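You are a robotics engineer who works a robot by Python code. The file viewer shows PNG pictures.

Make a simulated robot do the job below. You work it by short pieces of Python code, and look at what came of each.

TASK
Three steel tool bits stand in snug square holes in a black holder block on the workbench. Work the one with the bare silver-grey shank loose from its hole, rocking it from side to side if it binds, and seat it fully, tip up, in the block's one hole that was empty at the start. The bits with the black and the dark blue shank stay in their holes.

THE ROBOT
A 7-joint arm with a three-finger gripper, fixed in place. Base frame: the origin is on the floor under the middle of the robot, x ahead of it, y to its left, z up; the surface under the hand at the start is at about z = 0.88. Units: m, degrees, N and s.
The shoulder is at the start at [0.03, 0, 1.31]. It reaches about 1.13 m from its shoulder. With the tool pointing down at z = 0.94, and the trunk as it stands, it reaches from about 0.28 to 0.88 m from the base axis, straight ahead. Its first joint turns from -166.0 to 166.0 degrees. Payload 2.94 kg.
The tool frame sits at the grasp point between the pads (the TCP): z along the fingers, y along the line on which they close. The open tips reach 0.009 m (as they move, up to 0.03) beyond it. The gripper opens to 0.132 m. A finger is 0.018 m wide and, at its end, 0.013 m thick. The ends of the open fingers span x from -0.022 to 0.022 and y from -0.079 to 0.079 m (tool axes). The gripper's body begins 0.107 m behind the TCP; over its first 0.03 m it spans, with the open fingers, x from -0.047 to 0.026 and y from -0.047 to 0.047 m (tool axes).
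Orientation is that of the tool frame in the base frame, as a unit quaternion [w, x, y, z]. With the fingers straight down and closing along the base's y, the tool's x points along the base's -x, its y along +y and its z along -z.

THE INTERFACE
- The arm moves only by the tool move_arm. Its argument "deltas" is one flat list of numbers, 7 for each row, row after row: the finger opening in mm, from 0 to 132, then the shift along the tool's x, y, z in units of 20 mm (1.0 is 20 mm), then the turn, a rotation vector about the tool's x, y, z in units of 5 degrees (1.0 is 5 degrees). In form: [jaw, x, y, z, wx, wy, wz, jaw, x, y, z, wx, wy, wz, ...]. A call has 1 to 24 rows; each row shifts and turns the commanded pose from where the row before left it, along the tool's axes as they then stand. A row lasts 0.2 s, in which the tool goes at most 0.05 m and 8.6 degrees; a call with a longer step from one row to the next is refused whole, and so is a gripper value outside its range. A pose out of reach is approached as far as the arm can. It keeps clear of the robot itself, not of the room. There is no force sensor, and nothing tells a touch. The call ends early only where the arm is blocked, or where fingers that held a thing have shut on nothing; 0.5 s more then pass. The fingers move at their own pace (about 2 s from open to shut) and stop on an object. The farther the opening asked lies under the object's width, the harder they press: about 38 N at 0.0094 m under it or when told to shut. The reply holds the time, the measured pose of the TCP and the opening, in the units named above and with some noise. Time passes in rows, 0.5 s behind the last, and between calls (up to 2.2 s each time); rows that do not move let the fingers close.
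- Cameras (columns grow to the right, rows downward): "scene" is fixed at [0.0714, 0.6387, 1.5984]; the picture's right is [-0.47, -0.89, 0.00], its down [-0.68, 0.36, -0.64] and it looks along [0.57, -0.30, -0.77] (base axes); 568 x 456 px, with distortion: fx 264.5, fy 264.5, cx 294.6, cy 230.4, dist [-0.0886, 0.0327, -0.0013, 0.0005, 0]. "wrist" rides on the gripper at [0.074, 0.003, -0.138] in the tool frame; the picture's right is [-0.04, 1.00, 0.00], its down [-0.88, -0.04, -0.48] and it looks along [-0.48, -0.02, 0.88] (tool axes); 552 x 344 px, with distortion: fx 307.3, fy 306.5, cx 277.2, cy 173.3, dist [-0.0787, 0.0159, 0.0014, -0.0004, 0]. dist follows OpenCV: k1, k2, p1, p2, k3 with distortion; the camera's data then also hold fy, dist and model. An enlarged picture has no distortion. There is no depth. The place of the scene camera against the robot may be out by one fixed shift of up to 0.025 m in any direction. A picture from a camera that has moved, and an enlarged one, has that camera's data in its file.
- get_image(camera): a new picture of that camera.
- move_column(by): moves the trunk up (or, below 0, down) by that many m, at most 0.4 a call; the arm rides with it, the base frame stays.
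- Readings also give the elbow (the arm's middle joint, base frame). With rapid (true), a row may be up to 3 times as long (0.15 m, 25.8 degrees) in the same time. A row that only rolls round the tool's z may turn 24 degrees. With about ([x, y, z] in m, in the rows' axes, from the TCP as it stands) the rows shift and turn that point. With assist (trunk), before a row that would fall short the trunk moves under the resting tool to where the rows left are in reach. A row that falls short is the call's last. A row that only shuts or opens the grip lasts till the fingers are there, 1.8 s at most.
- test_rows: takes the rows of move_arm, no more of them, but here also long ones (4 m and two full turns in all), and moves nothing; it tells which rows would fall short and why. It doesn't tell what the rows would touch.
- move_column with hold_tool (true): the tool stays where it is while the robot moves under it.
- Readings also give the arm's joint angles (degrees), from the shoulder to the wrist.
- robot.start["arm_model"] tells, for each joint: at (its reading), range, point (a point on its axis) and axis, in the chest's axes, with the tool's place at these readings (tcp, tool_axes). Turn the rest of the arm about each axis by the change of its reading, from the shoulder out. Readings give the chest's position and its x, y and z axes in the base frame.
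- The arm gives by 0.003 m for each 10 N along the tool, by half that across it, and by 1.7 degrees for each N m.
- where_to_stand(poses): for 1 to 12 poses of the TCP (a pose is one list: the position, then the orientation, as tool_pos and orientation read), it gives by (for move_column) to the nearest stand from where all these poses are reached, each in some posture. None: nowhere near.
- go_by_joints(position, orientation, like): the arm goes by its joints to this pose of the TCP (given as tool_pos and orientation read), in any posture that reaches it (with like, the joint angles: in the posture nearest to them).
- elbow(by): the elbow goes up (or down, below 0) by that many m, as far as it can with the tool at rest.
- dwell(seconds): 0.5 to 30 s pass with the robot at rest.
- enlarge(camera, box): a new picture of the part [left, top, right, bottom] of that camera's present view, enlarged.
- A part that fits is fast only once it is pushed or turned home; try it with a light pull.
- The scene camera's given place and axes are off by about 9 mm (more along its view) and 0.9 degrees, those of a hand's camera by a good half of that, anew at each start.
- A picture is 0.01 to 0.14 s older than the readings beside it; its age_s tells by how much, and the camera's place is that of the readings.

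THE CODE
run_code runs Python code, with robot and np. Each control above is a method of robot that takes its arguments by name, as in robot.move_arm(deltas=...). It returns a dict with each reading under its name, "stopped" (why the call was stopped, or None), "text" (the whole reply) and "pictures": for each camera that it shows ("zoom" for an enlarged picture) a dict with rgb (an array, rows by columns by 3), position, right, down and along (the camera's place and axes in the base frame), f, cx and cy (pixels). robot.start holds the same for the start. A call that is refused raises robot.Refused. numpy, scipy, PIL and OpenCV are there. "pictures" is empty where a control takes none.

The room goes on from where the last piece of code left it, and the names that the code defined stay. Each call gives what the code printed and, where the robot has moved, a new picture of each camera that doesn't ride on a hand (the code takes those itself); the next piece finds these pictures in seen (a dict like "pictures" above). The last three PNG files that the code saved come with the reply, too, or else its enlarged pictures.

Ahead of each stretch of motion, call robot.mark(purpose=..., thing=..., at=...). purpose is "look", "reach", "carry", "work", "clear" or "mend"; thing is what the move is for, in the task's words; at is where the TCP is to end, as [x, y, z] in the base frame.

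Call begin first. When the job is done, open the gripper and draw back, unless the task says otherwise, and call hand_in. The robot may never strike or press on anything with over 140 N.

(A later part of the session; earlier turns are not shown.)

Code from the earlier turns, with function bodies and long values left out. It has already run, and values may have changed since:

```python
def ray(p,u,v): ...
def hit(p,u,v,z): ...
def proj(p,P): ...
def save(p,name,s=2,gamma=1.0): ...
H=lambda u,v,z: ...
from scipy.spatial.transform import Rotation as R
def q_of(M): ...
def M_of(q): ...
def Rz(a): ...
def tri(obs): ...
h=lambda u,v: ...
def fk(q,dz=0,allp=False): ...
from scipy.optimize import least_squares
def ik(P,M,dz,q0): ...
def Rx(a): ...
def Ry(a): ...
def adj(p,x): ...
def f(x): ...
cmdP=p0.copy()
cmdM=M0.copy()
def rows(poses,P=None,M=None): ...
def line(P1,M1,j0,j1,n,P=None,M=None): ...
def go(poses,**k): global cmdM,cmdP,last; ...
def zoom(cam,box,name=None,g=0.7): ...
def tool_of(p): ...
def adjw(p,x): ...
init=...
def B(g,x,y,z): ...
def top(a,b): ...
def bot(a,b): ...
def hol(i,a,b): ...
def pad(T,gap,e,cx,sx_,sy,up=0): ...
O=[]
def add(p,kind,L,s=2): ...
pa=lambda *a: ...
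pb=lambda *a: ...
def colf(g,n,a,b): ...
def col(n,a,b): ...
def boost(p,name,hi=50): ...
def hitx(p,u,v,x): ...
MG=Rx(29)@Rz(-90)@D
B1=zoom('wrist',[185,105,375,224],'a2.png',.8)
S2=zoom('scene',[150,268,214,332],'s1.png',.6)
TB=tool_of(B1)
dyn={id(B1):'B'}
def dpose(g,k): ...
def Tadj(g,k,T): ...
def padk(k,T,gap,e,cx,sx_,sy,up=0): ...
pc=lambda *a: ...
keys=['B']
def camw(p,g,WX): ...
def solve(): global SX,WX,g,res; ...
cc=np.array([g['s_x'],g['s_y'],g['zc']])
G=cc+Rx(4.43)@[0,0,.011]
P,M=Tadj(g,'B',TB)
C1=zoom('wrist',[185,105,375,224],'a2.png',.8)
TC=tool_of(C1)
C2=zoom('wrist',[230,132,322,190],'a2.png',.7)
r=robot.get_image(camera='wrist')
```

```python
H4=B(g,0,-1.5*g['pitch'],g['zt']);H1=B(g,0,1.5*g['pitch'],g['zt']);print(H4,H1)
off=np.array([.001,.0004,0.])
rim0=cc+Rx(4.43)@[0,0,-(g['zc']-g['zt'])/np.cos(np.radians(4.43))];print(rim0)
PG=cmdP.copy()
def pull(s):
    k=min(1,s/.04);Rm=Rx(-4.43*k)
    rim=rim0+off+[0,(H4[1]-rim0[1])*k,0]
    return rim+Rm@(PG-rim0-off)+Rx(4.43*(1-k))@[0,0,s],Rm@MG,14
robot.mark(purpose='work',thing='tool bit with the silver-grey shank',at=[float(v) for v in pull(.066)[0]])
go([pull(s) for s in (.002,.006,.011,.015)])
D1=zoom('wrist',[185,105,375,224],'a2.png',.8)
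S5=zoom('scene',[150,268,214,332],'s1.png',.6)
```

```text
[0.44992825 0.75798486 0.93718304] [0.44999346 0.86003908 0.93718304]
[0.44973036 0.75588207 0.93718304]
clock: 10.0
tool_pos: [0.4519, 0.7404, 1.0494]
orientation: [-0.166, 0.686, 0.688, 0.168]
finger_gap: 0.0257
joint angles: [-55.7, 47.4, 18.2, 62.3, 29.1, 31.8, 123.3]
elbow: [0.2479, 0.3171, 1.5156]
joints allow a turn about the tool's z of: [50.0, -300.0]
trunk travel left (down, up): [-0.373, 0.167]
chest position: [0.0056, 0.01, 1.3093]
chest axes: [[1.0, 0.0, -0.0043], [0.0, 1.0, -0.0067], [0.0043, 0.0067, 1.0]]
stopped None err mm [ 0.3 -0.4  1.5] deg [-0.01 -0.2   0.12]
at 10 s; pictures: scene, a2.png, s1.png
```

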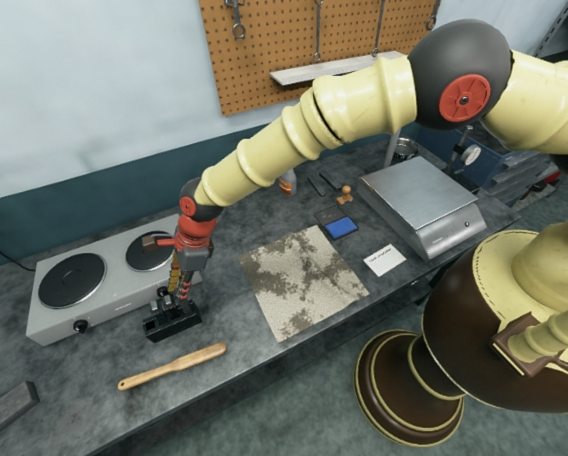

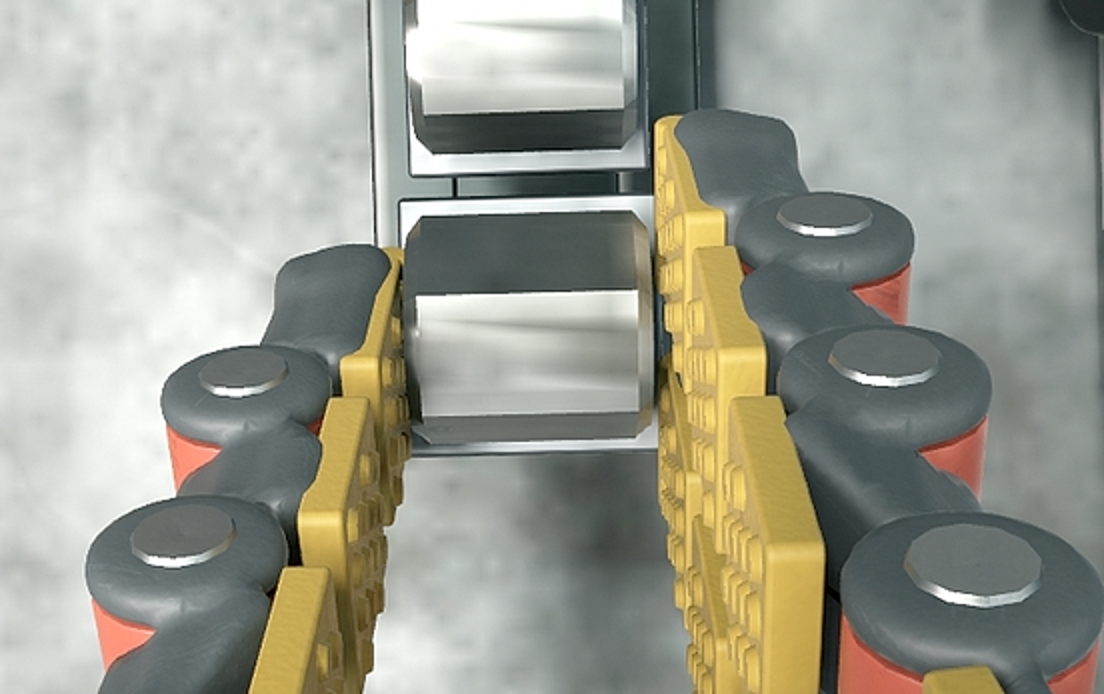

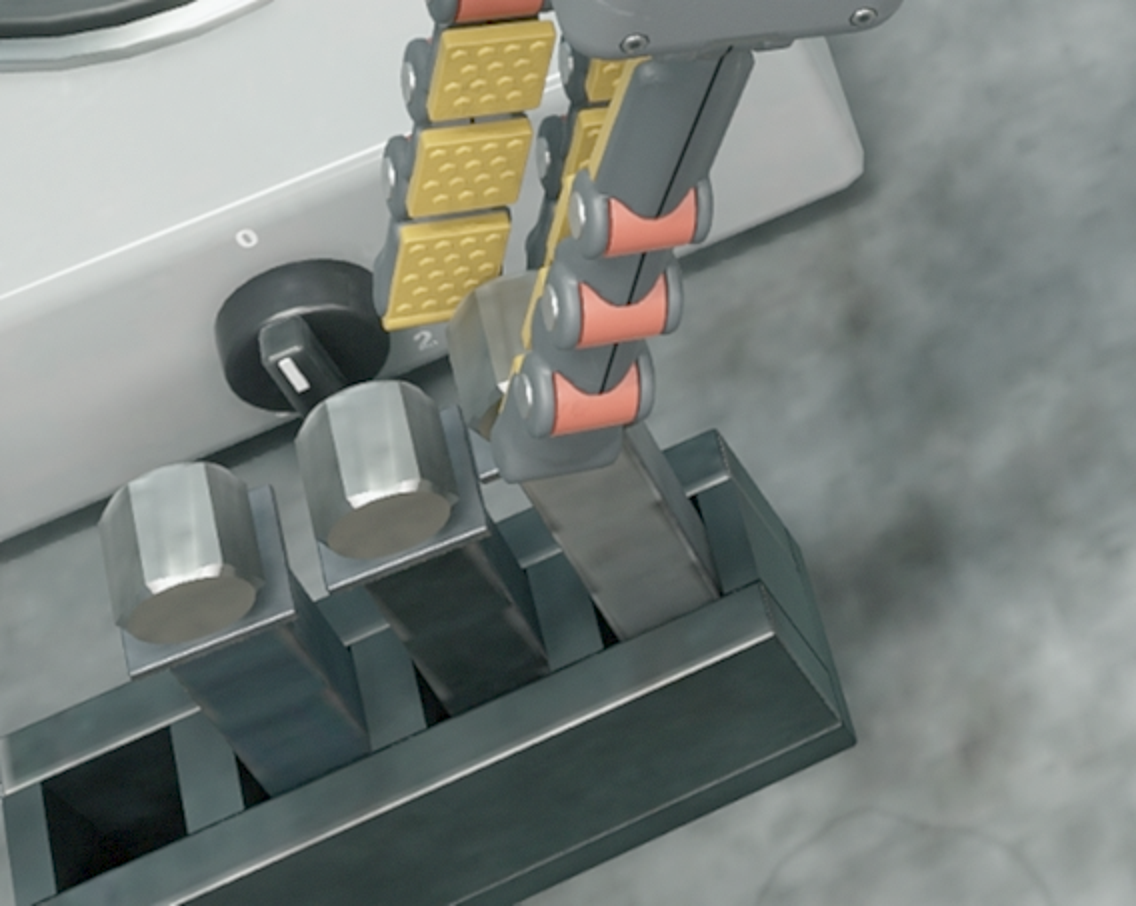

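```python
go([pull(s) for s in (.019,.026,.034,.043,.052,.060,.066)])
E1=zoom('wrist',[185,105,375,224],'a2.png',.8)
S6=zoom('scene',[140,258,214,332],'s1.png',.6)
TE=tool_of(E1);print(TE[0],cmdP,np.degrees(R.from_matrix(TE[1]@cmdM.T).as_rotvec()))
```

```text
clock: 11.7
tool_pos: [0.4503, 0.7472, 1.1016]
orientation: [-0.15, 0.691, 0.691, 0.152]
finger_gap: 0.0257
joint angles: [-56.5, 46.5, 14.4, 61.1, 21.6, 38.4, 131.6]
elbow: [0.2383, 0.3159, 1.5362]
joints allow a turn about the tool's z of: [40.0, -300.0]
trunk travel left (down, up): [-0.373, 0.167]
chest position: [0.0055, 0.01, 1.3093]
chest axes: [[1.0, 0.0, -0.0042], [0.0, 1.0, -0.0067], [0.0042, 0.0067, 1.0]]
stopped None err mm [-1.3 -0.3  2. ] deg [ 0.08 -0.16 -0.03]
[0.44940996 0.74653565 1.09976925] [0.45155131 0.74751029 1.09957993] [ 0.27856574 -0.21615792  0.12178823]
at 12 s; pictures: scene, a2.png, s1.png
```

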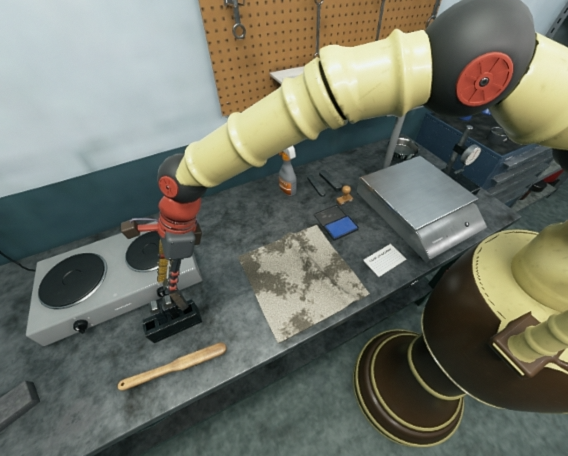

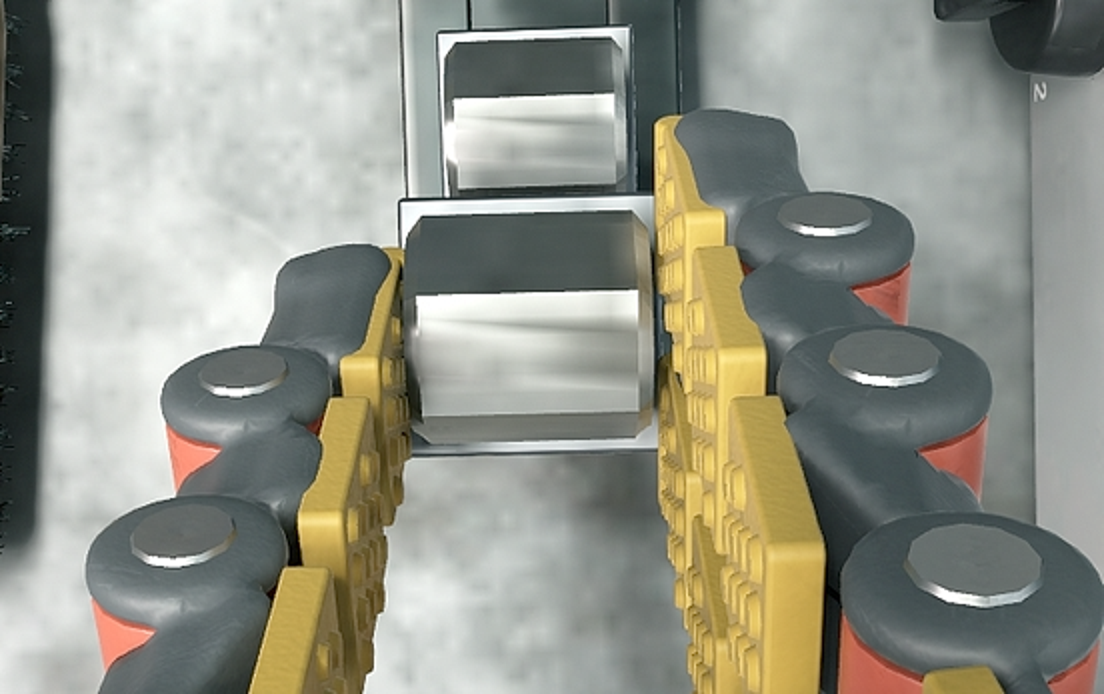

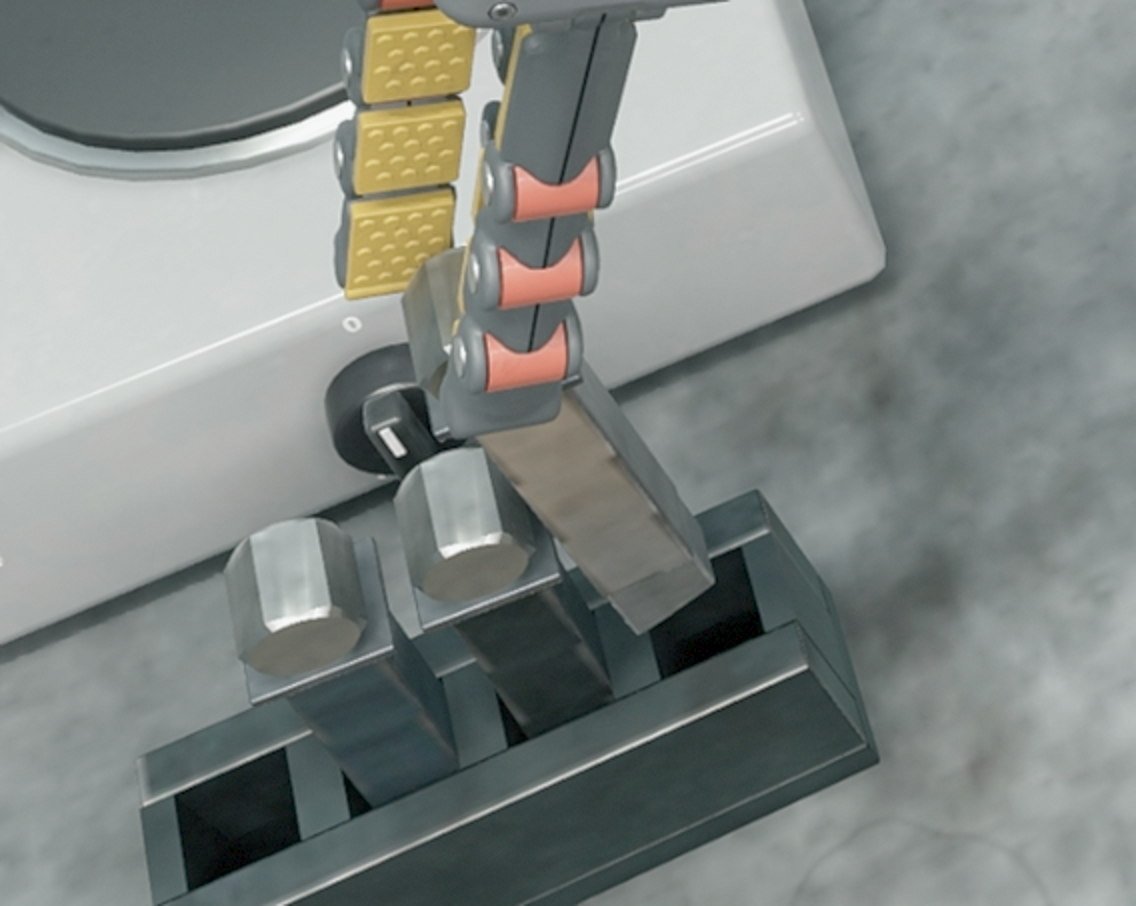

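```python
S7=zoom('scene',[162,284,206,319],'s1.png',.6)
Sa=adj(S6,SX)
for uv in [(638,634),(714,583),(478,436),(563,392),(605,597),(694,558)]: print(uv,hitx(Sa,*h(*uv),H4[0]-.0099).round(4))
print(hitx(Sa,*h(703,530),H4[0]+.0099),hitx(Sa,*h(585,362),H4[0]+.0099))
PE=cmdP.copy();ME=cmdM.copy()
dH=H1-H4
from scipy.interpolate import PchipInterpolator
wp=np.array([[0,0],[-.005,0],[-.016,0],[-.029,.002],[-.039,.014],[-.042,.035],[-.042,.06],[-.040,.083],[-.032,.097],[-.018,.1015],[-.006,dH[1]],[0,dH[1]]])
carry=[(PE+[a,b,0],ME,14) for a,b in wp[1:]]
print(robot.test_rows(deltas=rows(carry+[(PE+dH-[0,0,.07],ME,14)]))['text'])
```

```text
(638, 634) [0.44   0.7685 0.9563]
(714, 583) [0.44   0.7494 0.9632]
(478, 436) [0.44   0.7677 1.0525]
(563, 392) [0.44   0.7501 1.0553]
(605, 597) [0.44   0.7688 0.9765]
(694, 558) [0.44   0.7495 0.9765]
[0.45982825 0.75050323 0.95356137] [0.45982825 0.74927758 1.03373074]
every row is in reach
at 12 s; pictures: scene, s1.png
```

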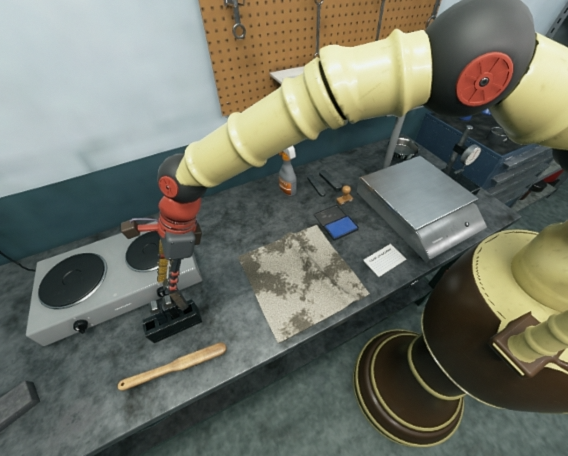

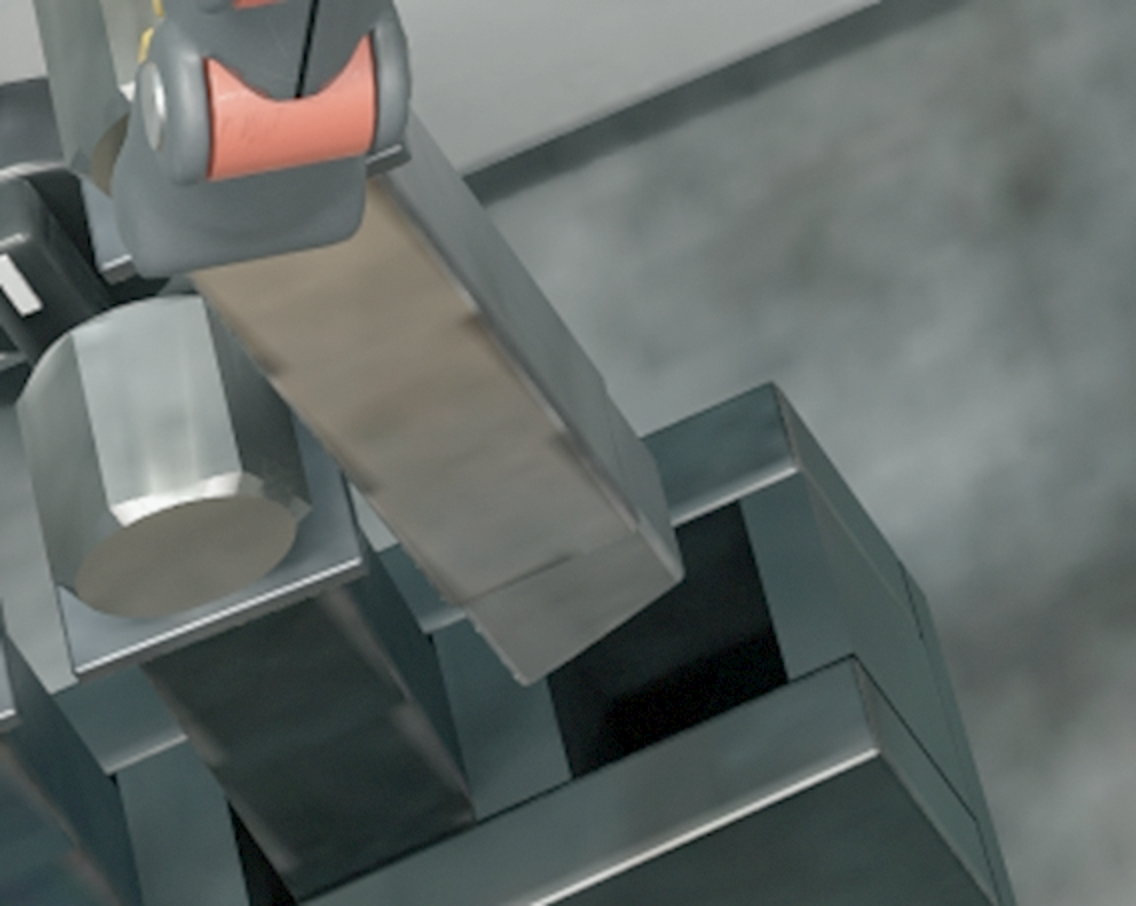

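```python
zs=np.array([0,0,0,-.001,-.002,-.004,-.006,-.008,-.009,-.010,-.011])
carry=[(PE+[a,b*(1-.0005/dH[1]),z],ME,14) for (a,b),z in zip(wp[1:],zs)]
robot.mark(purpose='carry',thing='tool bit with the silver-grey shank',at=[float(v) for v in carry[-1][0]])
go(carry)
F0=robot.get_image(camera='wrist')['pictures']['wrist']
F1=zoom('wrist',[185,105,375,224],'a2.png',.8)
F2=zoom('wrist',[170,135,390,290],'a3.png',.7)
S8=zoom('scene',[115,280,185,345],'s1.png',.6)
TF=tool_of(F1);print(TF[0],cmdP,np.degrees(R.from_matrix(TF[1]@cmdM.T).as_rotvec()))
```

```text
clock: 14.1
tool_pos: [0.4502, 0.848, 1.0899]
orientation: [-0.151, 0.69, 0.691, 0.152]
finger_gap: 0.0257
joint angles: [-60.3, 67.2, 3.5, 37.5, 15.5, 50.6, 142.5]
elbow: [0.2437, 0.3747, 1.4316]
joints allow a turn about the tool's z of: [20.0, -310.0]
trunk travel left (down, up): [-0.373, 0.167]
chest position: [0.0052, 0.011, 1.3091]
chest axes: [[1.0, 0.0001, -0.0046], [-0.0001, 1.0, -0.0078], [0.0046, 0.0078, 1.0]]
stopped None err mm [-1.4 -1.1  1.3] deg [ 0.18 -0.1   0.06]
[0.45075077 0.84865633 1.08928162] [0.45155131 0.84906451 1.08857993] [ 0.25075448 -0.04427761  0.17929692]
at 14 s; pictures: scene, a2.png, a3.png, s1.png
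```

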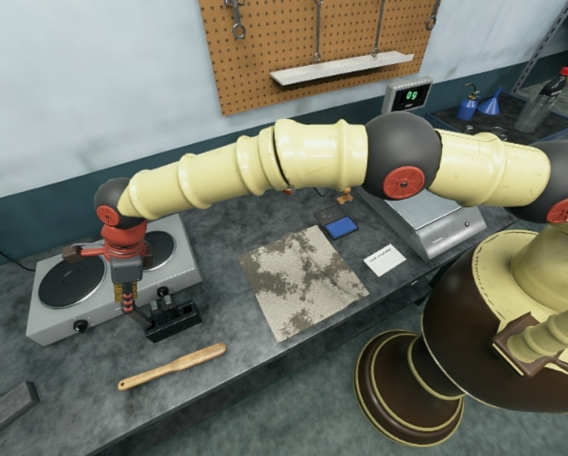

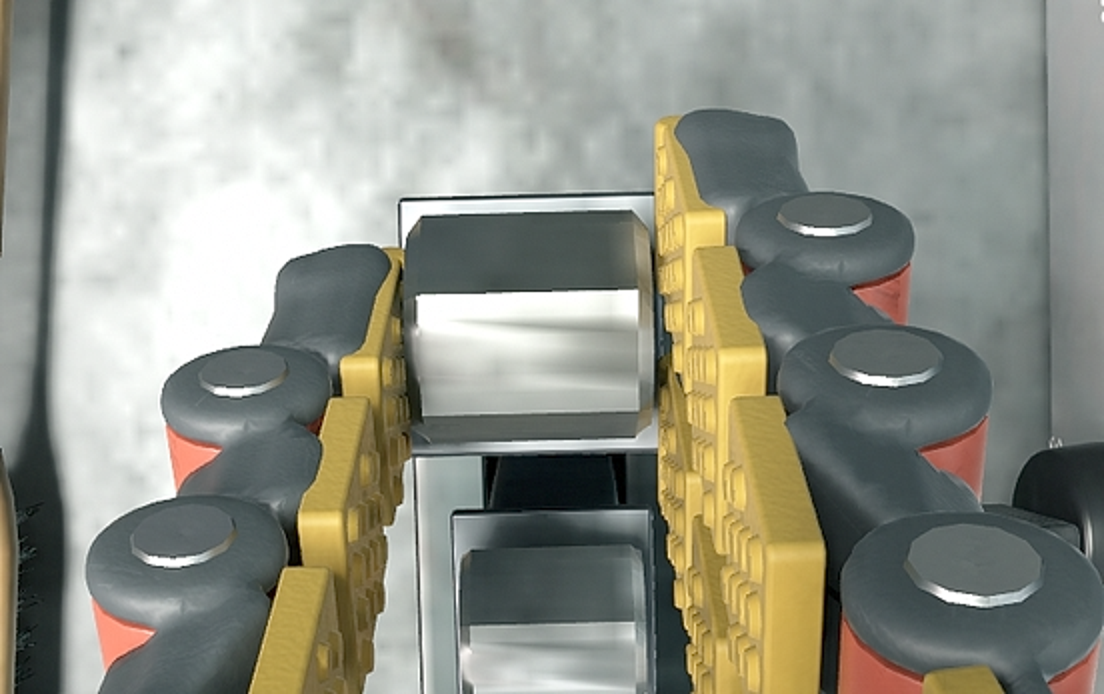

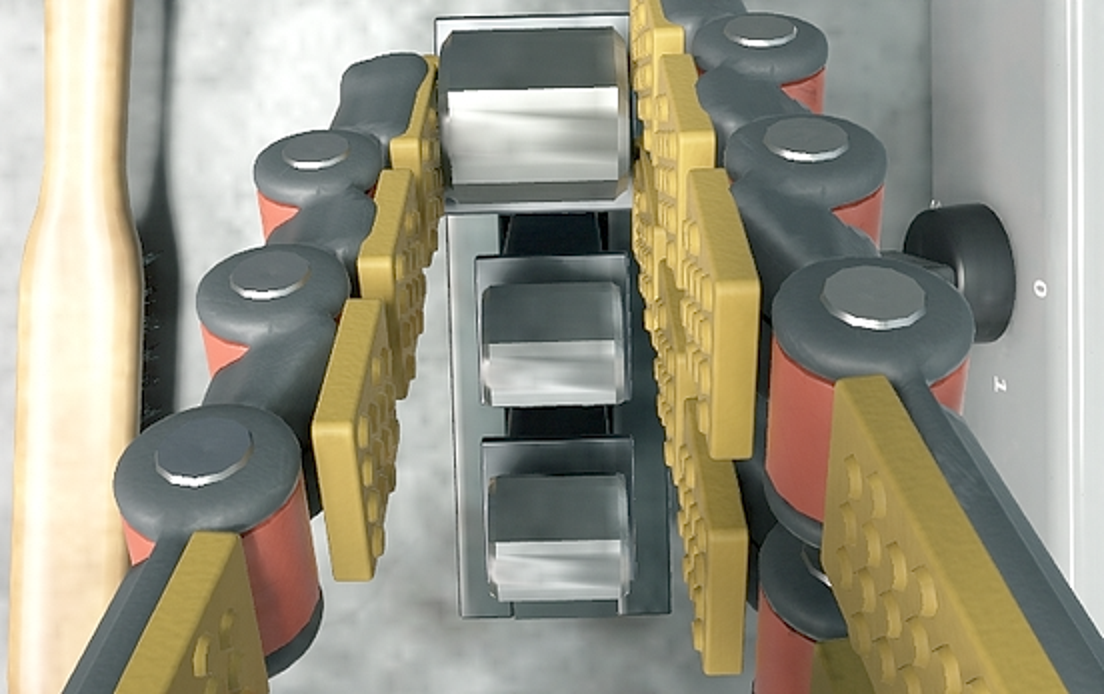

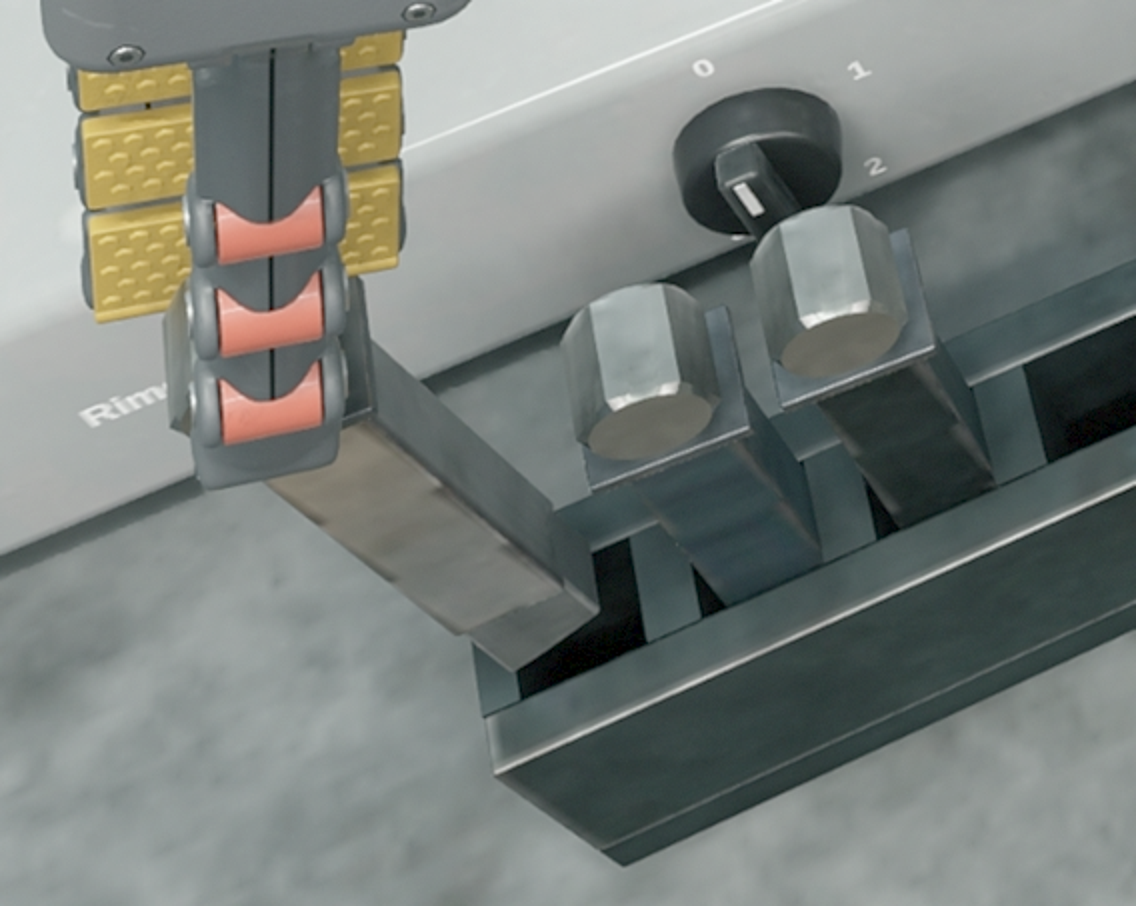

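```python
Sa=adj(S8,SX)
print('hole',[hit(Sa,*h(*uv),g['zt']).round(4) for uv in [(521,700),(646,643),(629,537)]])
for dx in (-.001,0,.001):
    print(dx,[hitx(Sa,*h(*uv),.4401+dx).round(4) for uv in [(515,671),(599,611),(268,482),(455,633),(362,425),(560,580)]])
Fa=adjw(F2,WX)
print('pred',[(proj(Fa,colf(g,'b',a,1))*2+.5).round() for a in(-1,1)],[(proj(Fa,top(a,-1)(g))*2+.5).round() for a in(-1,1)])
Fb=adjw(F1,WX);print('collar FL',hit(Fb,*h(399,198),g['zc']+.0555),'collar FR scene',hit(Sa,*h(373,412),g['zc']+.0555), hit(Sa,*h(361,277),g['zc']+.0555))
# foot corners triangulated over the two scene views, using the hand's shift
dd=cmdP-PE;S6s=adj(adj(S6,SX),np.r_[dd,0,0,0])
print(tri([(S6s,*h(638,634)),(Sa,*h(515,671))]),tri([(S6s,*h(714,583)),(Sa,*h(599,611))]))
```

```text
hole [array([0.4378, 0.8719, 0.9372]), array([0.438 , 0.8485, 0.9372]), array([0.4619, 0.8484, 0.9372])]
-0.001 [array([0.4391, 0.869 , 0.9462]), array([0.4391, 0.8502, 0.9541]), array([0.4391, 0.8691, 1.0402]), array([0.4391, 0.8702, 0.9684]), array([0.4391, 0.8517, 1.0451]), array([0.4391, 0.8504, 0.9707])]
0 [array([0.4401, 0.8696, 0.9445]), array([0.4401, 0.8508, 0.9524]), array([0.4401, 0.8698, 1.0387]), array([0.4401, 0.8708, 0.9668]), array([0.4401, 0.8523, 1.0436]), array([0.4401, 0.851 , 0.969 ])]
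0.001 [array([0.4411, 0.8702, 0.9428]), array([0.4411, 0.8513, 0.9507]), array([0.4411, 0.8704, 1.0372]), array([0.4411, 0.8714, 0.9651]), array([0.4411, 0.8528, 1.0422]), array([0.4411, 0.8516, 0.9674])]
pred [array([469., 262.]), array([621., 258.])] [array([456., 623.]), array([667., 618.])]
collar FL [0.43625633 0.87439679 1.05486706] collar FR scene [0.43408218 0.84597459 1.05486706] [0.46148338 0.84527598 1.05486706]
(array([0.4422, 0.8709, 0.9412]), [array([-0.0002, -0.    , -0.0001]), array([0.0002, 0.    , 0.0001])]) (array([0.4406, 0.8511, 0.9513]), [array([0.0001, 0.    , 0.    ]), array([-0.0001, -0.    , -0.    ])])
at 14 s; pictures: none, as the robot has not moved
```

```python
PF=cmdP.copy()+[0,-.0004,0]
robot.mark(purpose='carry',thing='tool bit with the silver-grey shank',at=[float(v) for v in PF-[0,0,.054]])
go([(PF-[0,0,d],ME,14) for d in (.003,.008,.013,.018,.023)])
G1=zoom('wrist',[185,105,375,224],'a2.png',.8)
S9=zoom('scene',[115,280,185,345],'s1.png',.6)
```

```text
clock: 15.6
tool_pos: [0.4514, 0.8491, 1.067]
orientation: [-0.15, 0.69, 0.692, 0.151]
finger_gap: 0.0257
joint angles: [-60.2, 68.7, 3.9, 37.0, 15.7, 49.4, 142.0]
elbow: [0.2451, 0.3758, 1.4206]
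joints allow a turn about the tool's z of: [30.0, -310.0]
trunk travel left (down, up): [-0.373, 0.167]
chest position: [0.0051, 0.0112, 1.3091]
chest axes: [[1.0, 0.0, -0.0045], [0.0, 1.0, -0.0079], [0.0045, 0.0079, 1.0]]
stopped None err mm [-0.2  0.4  1.4] deg [ 0.   -0.11  0.14]
at 16 s; pictures: scene, a2.png, s1.png
```

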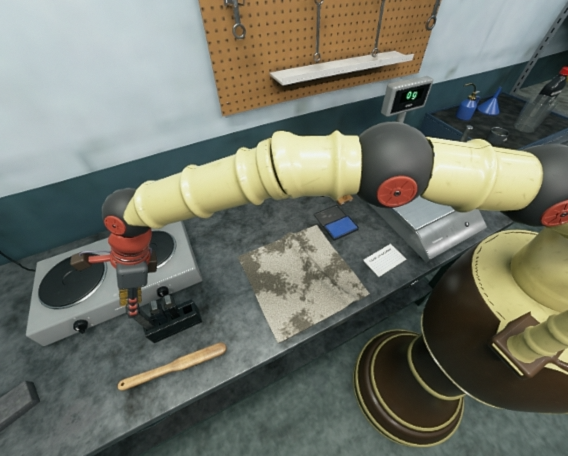

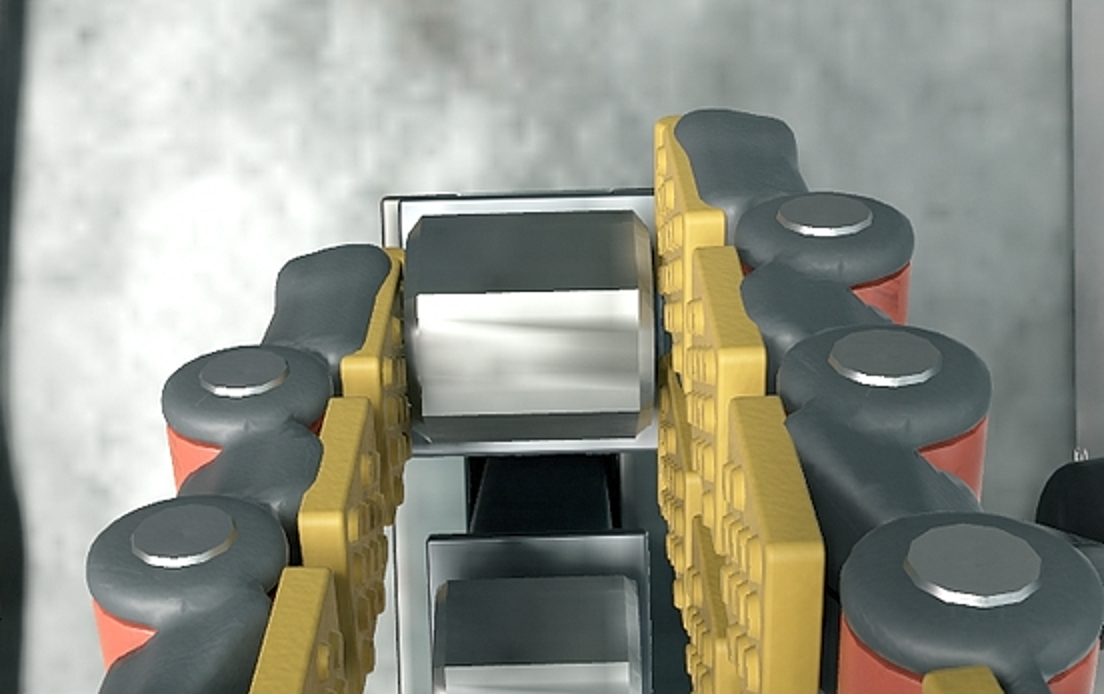

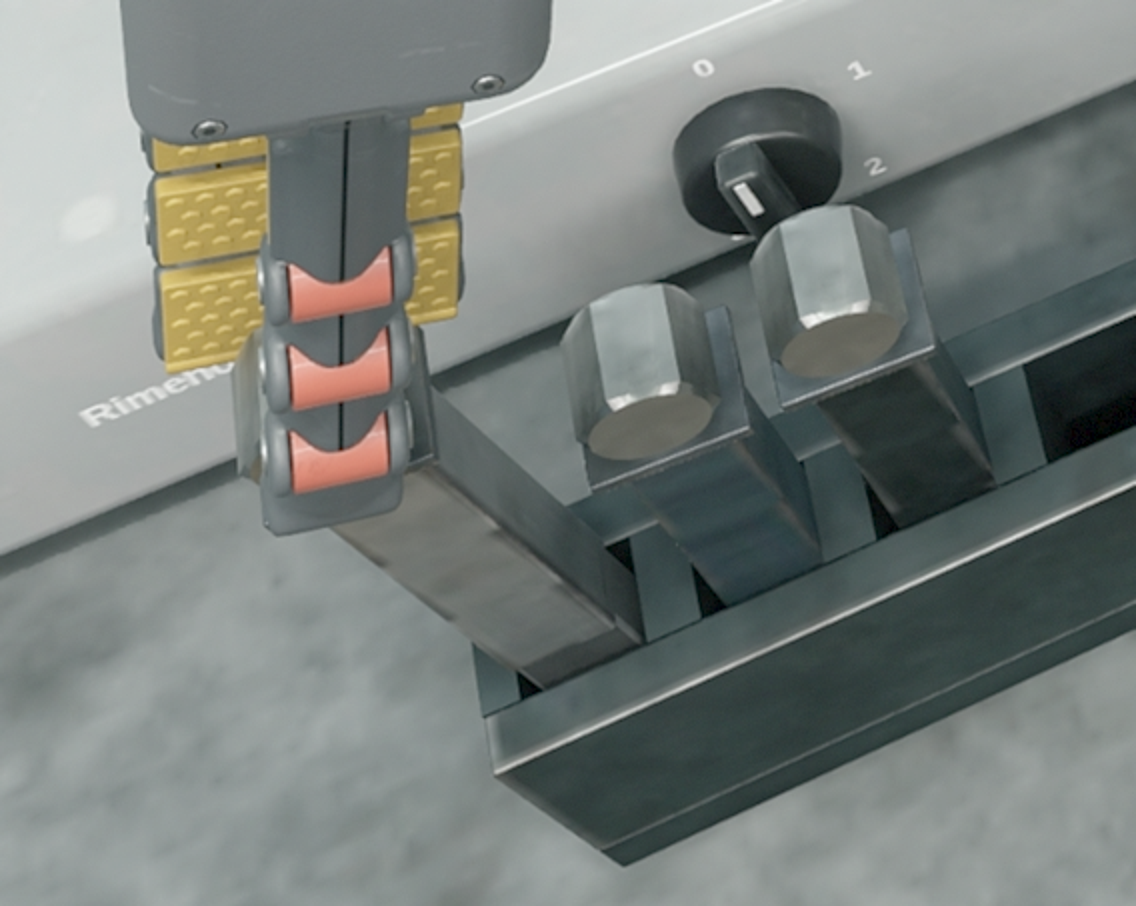

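```python
robot.mark(purpose='work',thing='tool bit with the silver-grey shank',at=[float(v) for v in PF-[0,0,.0575]])
go([(PF-[0,0,d],ME,14) for d in (.028,.036,.044,.050,.0535,.056,.0575)])
I1=zoom('wrist',[185,125,375,244],'a3.png',.8)
I2=zoom('wrist',[185,105,375,224],'a2.png',.8)
S10=zoom('scene',[115,280,185,345],'s1.png',.6)
print(tool_of(I1)[0],cmdP)
```

```text
clock: 17.2
tool_pos: [0.4507, 0.8475, 1.0356]
orientation: [-0.151, 0.69, 0.691, 0.151]
finger_gap: 0.0257
joint angles: [-60.2, 71.1, 4.4, 35.9, 16.4, 47.7, 141.2]
elbow: [0.2468, 0.3808, 1.3978]
joints allow a turn about the tool's z of: [30.0, -310.0]
trunk travel left (down, up): [-0.373, 0.167]
chest position: [0.0048, 0.0087, 1.3085]
chest axes: [[1.0, 0.0, -0.0036], [0.0, 1.0, -0.0066], [0.0036, 0.0066, 1.0]]
stopped None err mm [-0.9 -1.2  4.5] deg [ 0.1  -0.02  0.08]
[0.45057532 0.84701563 1.0352973 ] [0.45155131 0.84866451 1.03107993]
at 17 s; pictures: scene, a3.png, a2.png, s1.png
```

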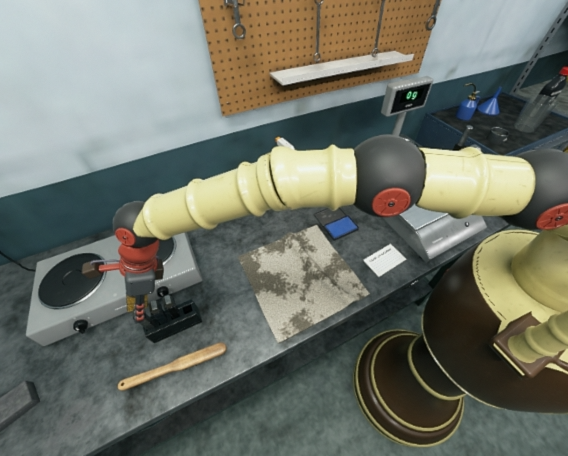

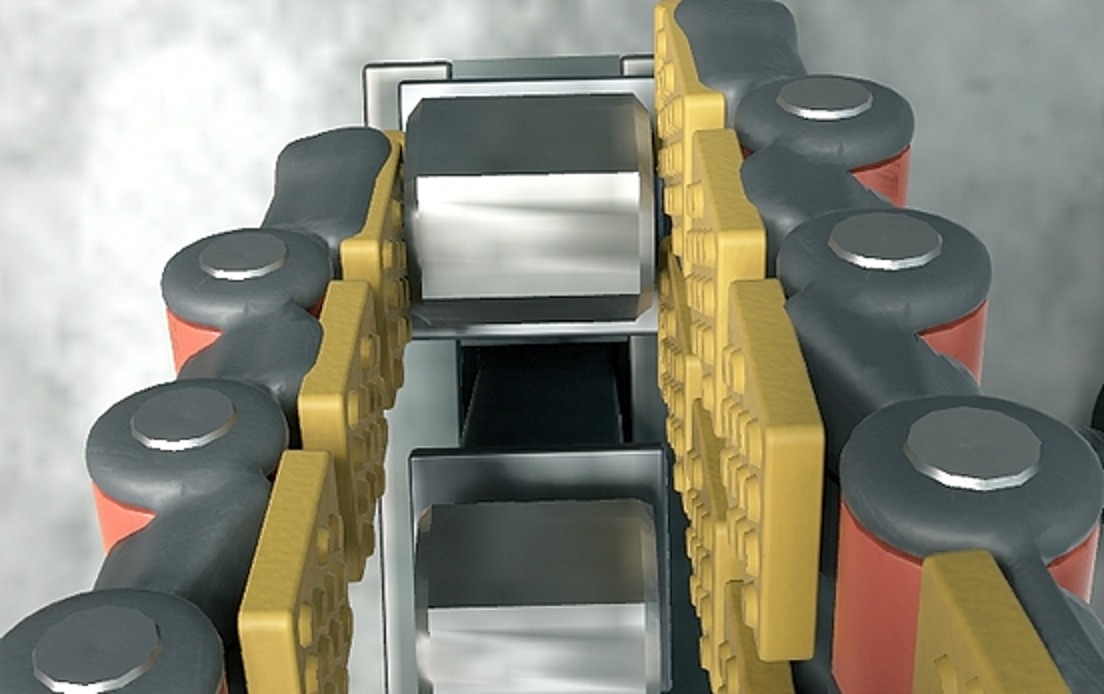

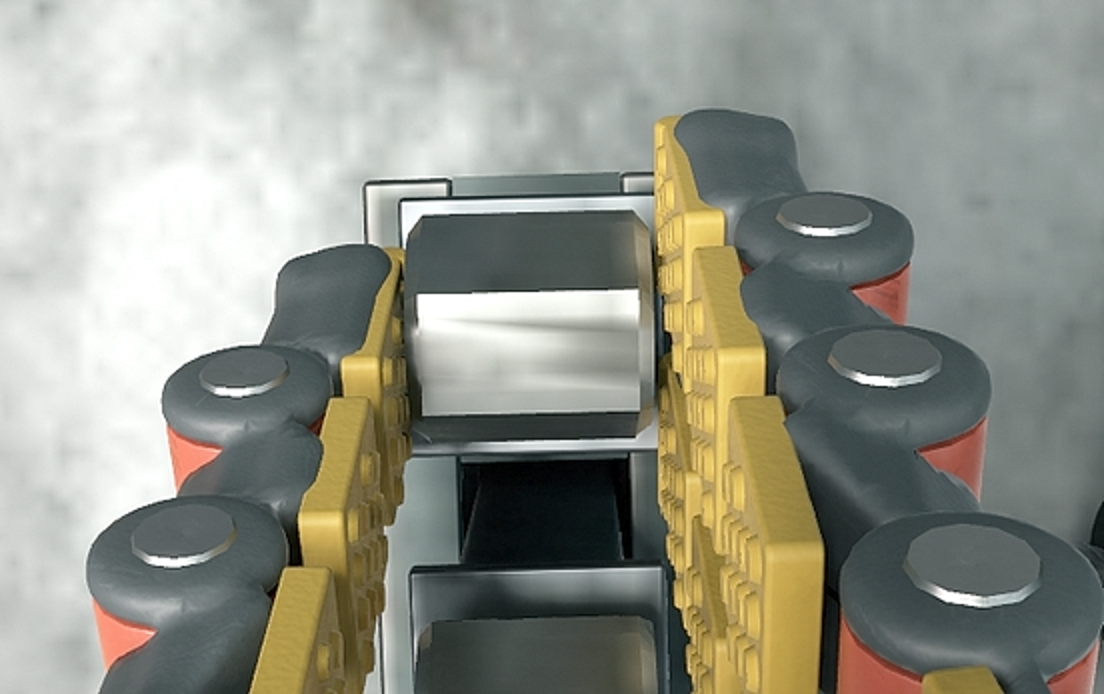

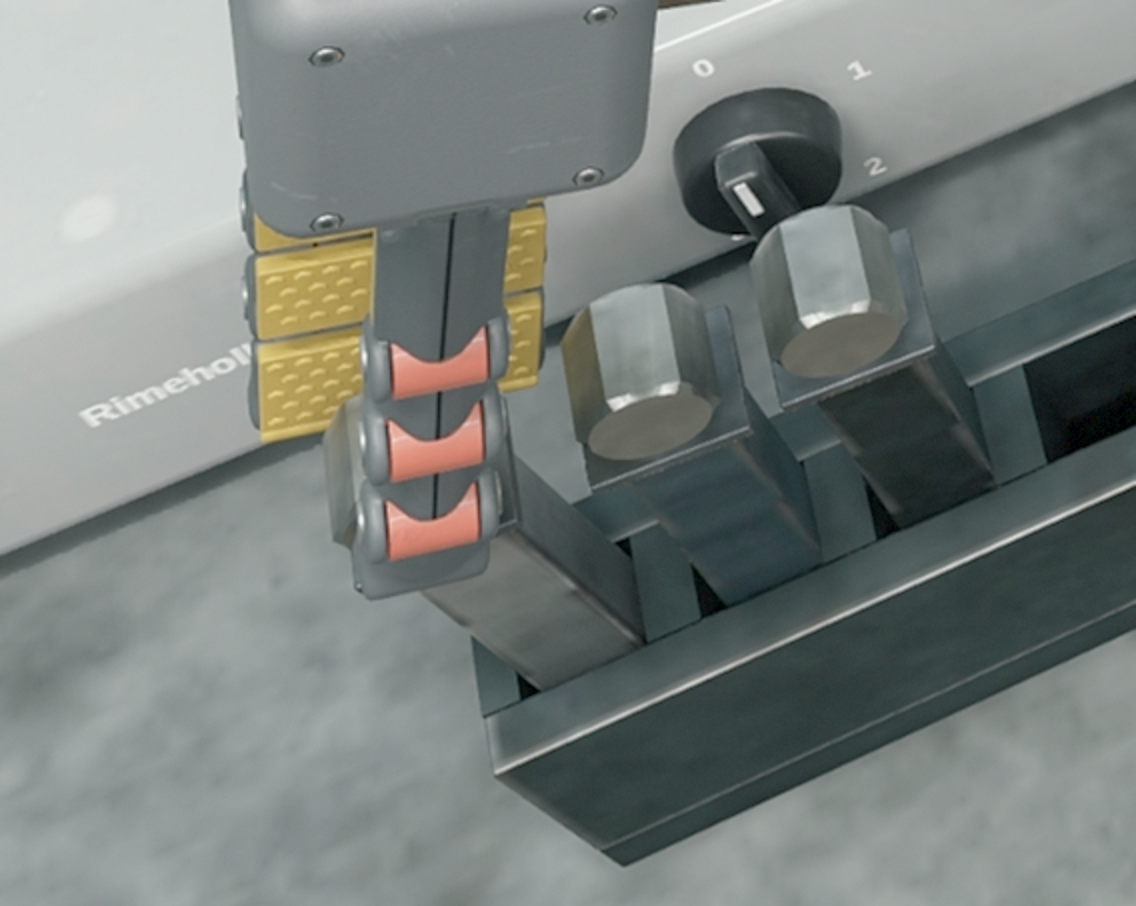

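```python
PR=cmdP+[0,0,.003];PO=PR+[-.005,-.04,.10]
robot.mark(purpose='clear',thing='tool bit with the silver-grey shank',at=[float(v) for v in PO])
go([(PR,ME,50),(PR,ME,50),(PR,ME,50),(PR,ME,50)])
print(last['finger_gap'])
if last['finger_gap']>.04:
    go(line(PO,ME,50,70,7))
J1=zoom('wrist',[170,85,390,275],'a2.png',.8)
S11=zoom('scene',[125,270,220,350],'s1.png',.55)
```

```text
clock: 19.0
tool_pos: [0.4501, 0.8471, 1.0354]
orientation: [-0.147, 0.69, 0.692, 0.151]
finger_gap: 0.0499
joint angles: [-60.3, 70.8, 4.5, 36.1, 15.8, 47.5, 141.6]
elbow: [0.2464, 0.382, 1.4009]
joints allow a turn about the tool's z of: [30.0, -310.0]
trunk travel left (down, up): [-0.373, 0.167]
chest position: [0.0047, 0.0091, 1.3091]
chest axes: [[1.0, 0.0, -0.004], [0.0, 1.0, -0.0072], [0.004, 0.0072, 1.0]]
stopped None err mm [-1.5 -1.6  1.3] deg [-0.23 -0.35  0.09]
0.0499
clock: 20.6
tool_pos: [0.4448, 0.8068, 1.1368]
orientation: [-0.149, 0.691, 0.69, 0.154]
finger_gap: 0.0686
joint angles: [-59.3, 54.6, 8.2, 49.4, 16.6, 46.8, 140.1]
elbow: [0.2344, 0.343, 1.5065]
joints allow a turn about the tool's z of: [30.0, -310.0]
trunk travel left (down, up): [-0.373, 0.167]
chest position: [0.005, 0.0092, 1.3095]
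chest axes: [[1.0, 0.0, -0.0039], [0.0, 1.0, -0.0066], [0.0039, 0.0066, 1.0]]
stopped None err mm [-1.8 -1.9  2.7] deg [ 0.18 -0.38 -0.17]
at 21 s; pictures: scene, a2.png, s1.png
```

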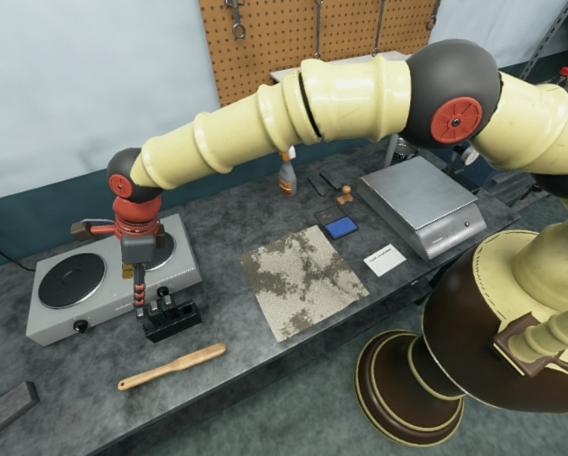

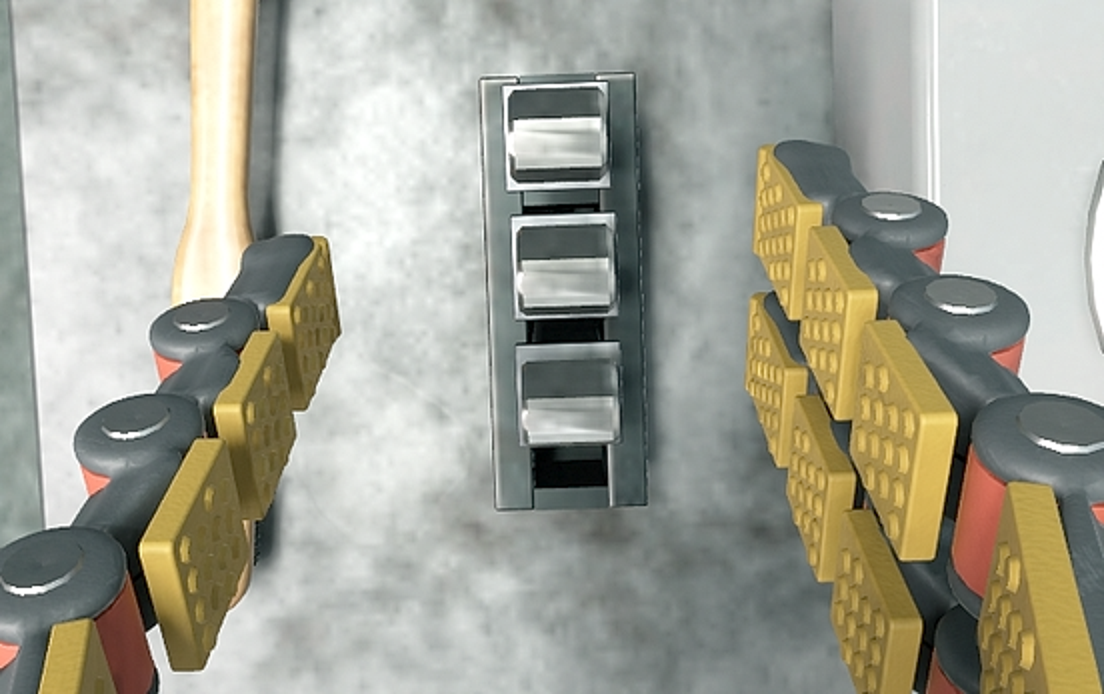

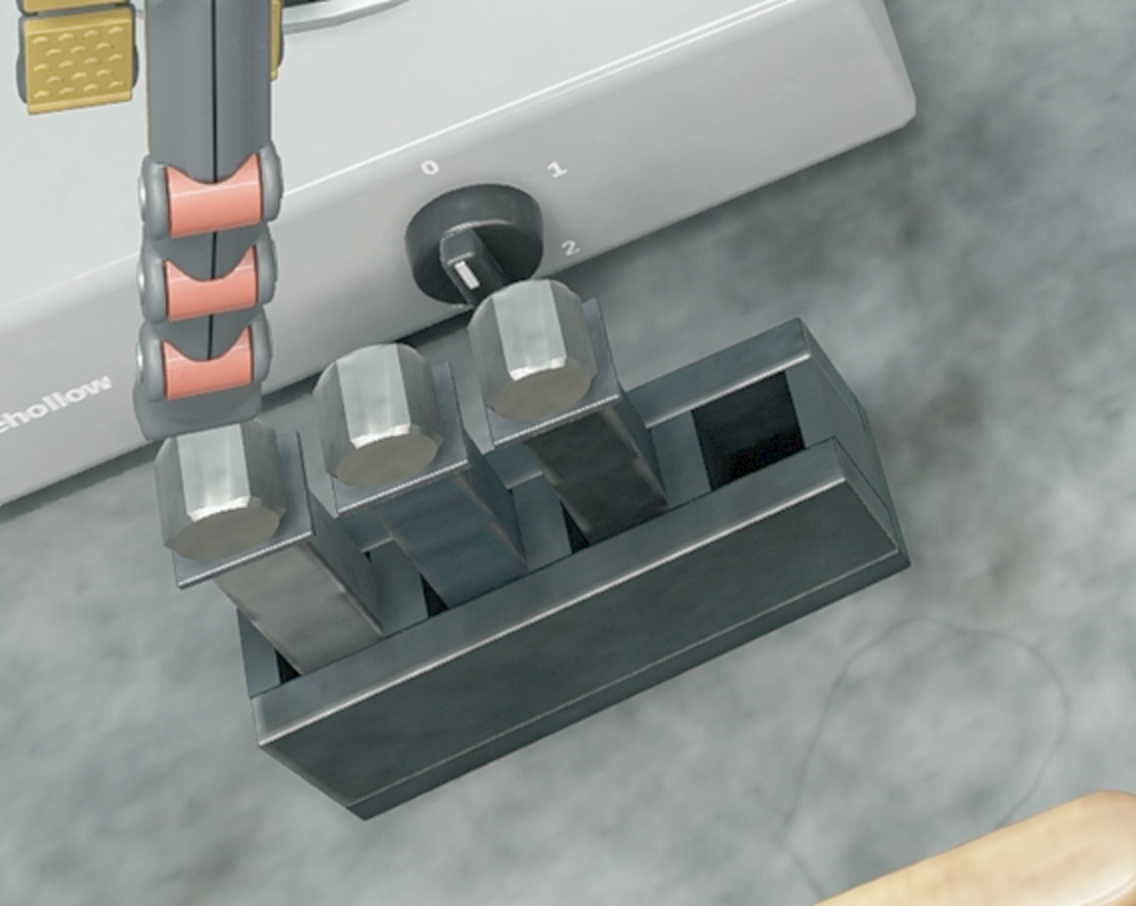

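```python
Sa=adj(S11,SX);Ja=adjw(J1,WX)
for n,L in dict(silver=[((177,588),(503,85)),((314,533),(506,192)),((299,432),(610,188))],blue=[((339,512),(511,215)),((468,463),(514,320)),((451,362),(619,317))],black=[((494,447),(516,345))]).items():
    print(n,[tri([(Sa,*h(*a)),(Ja,*h(*b))])[0] for a,b in L])
```

```text
silver [array([0.4344, 0.8662, 1.0015]), array([0.4341, 0.8383, 1.    ]), array([0.4615, 0.8385, 0.9989])]
blue [array([0.4353, 0.8321, 1.0019]), array([0.4349, 0.8047, 1.0001]), array([0.4628, 0.8044, 0.9992])]
black [array([0.4352, 0.7982, 1.0015])]
at 21 s; pictures: none, as the robot has not moved
```

Request:
hand_in()

```text
Handed in.
```

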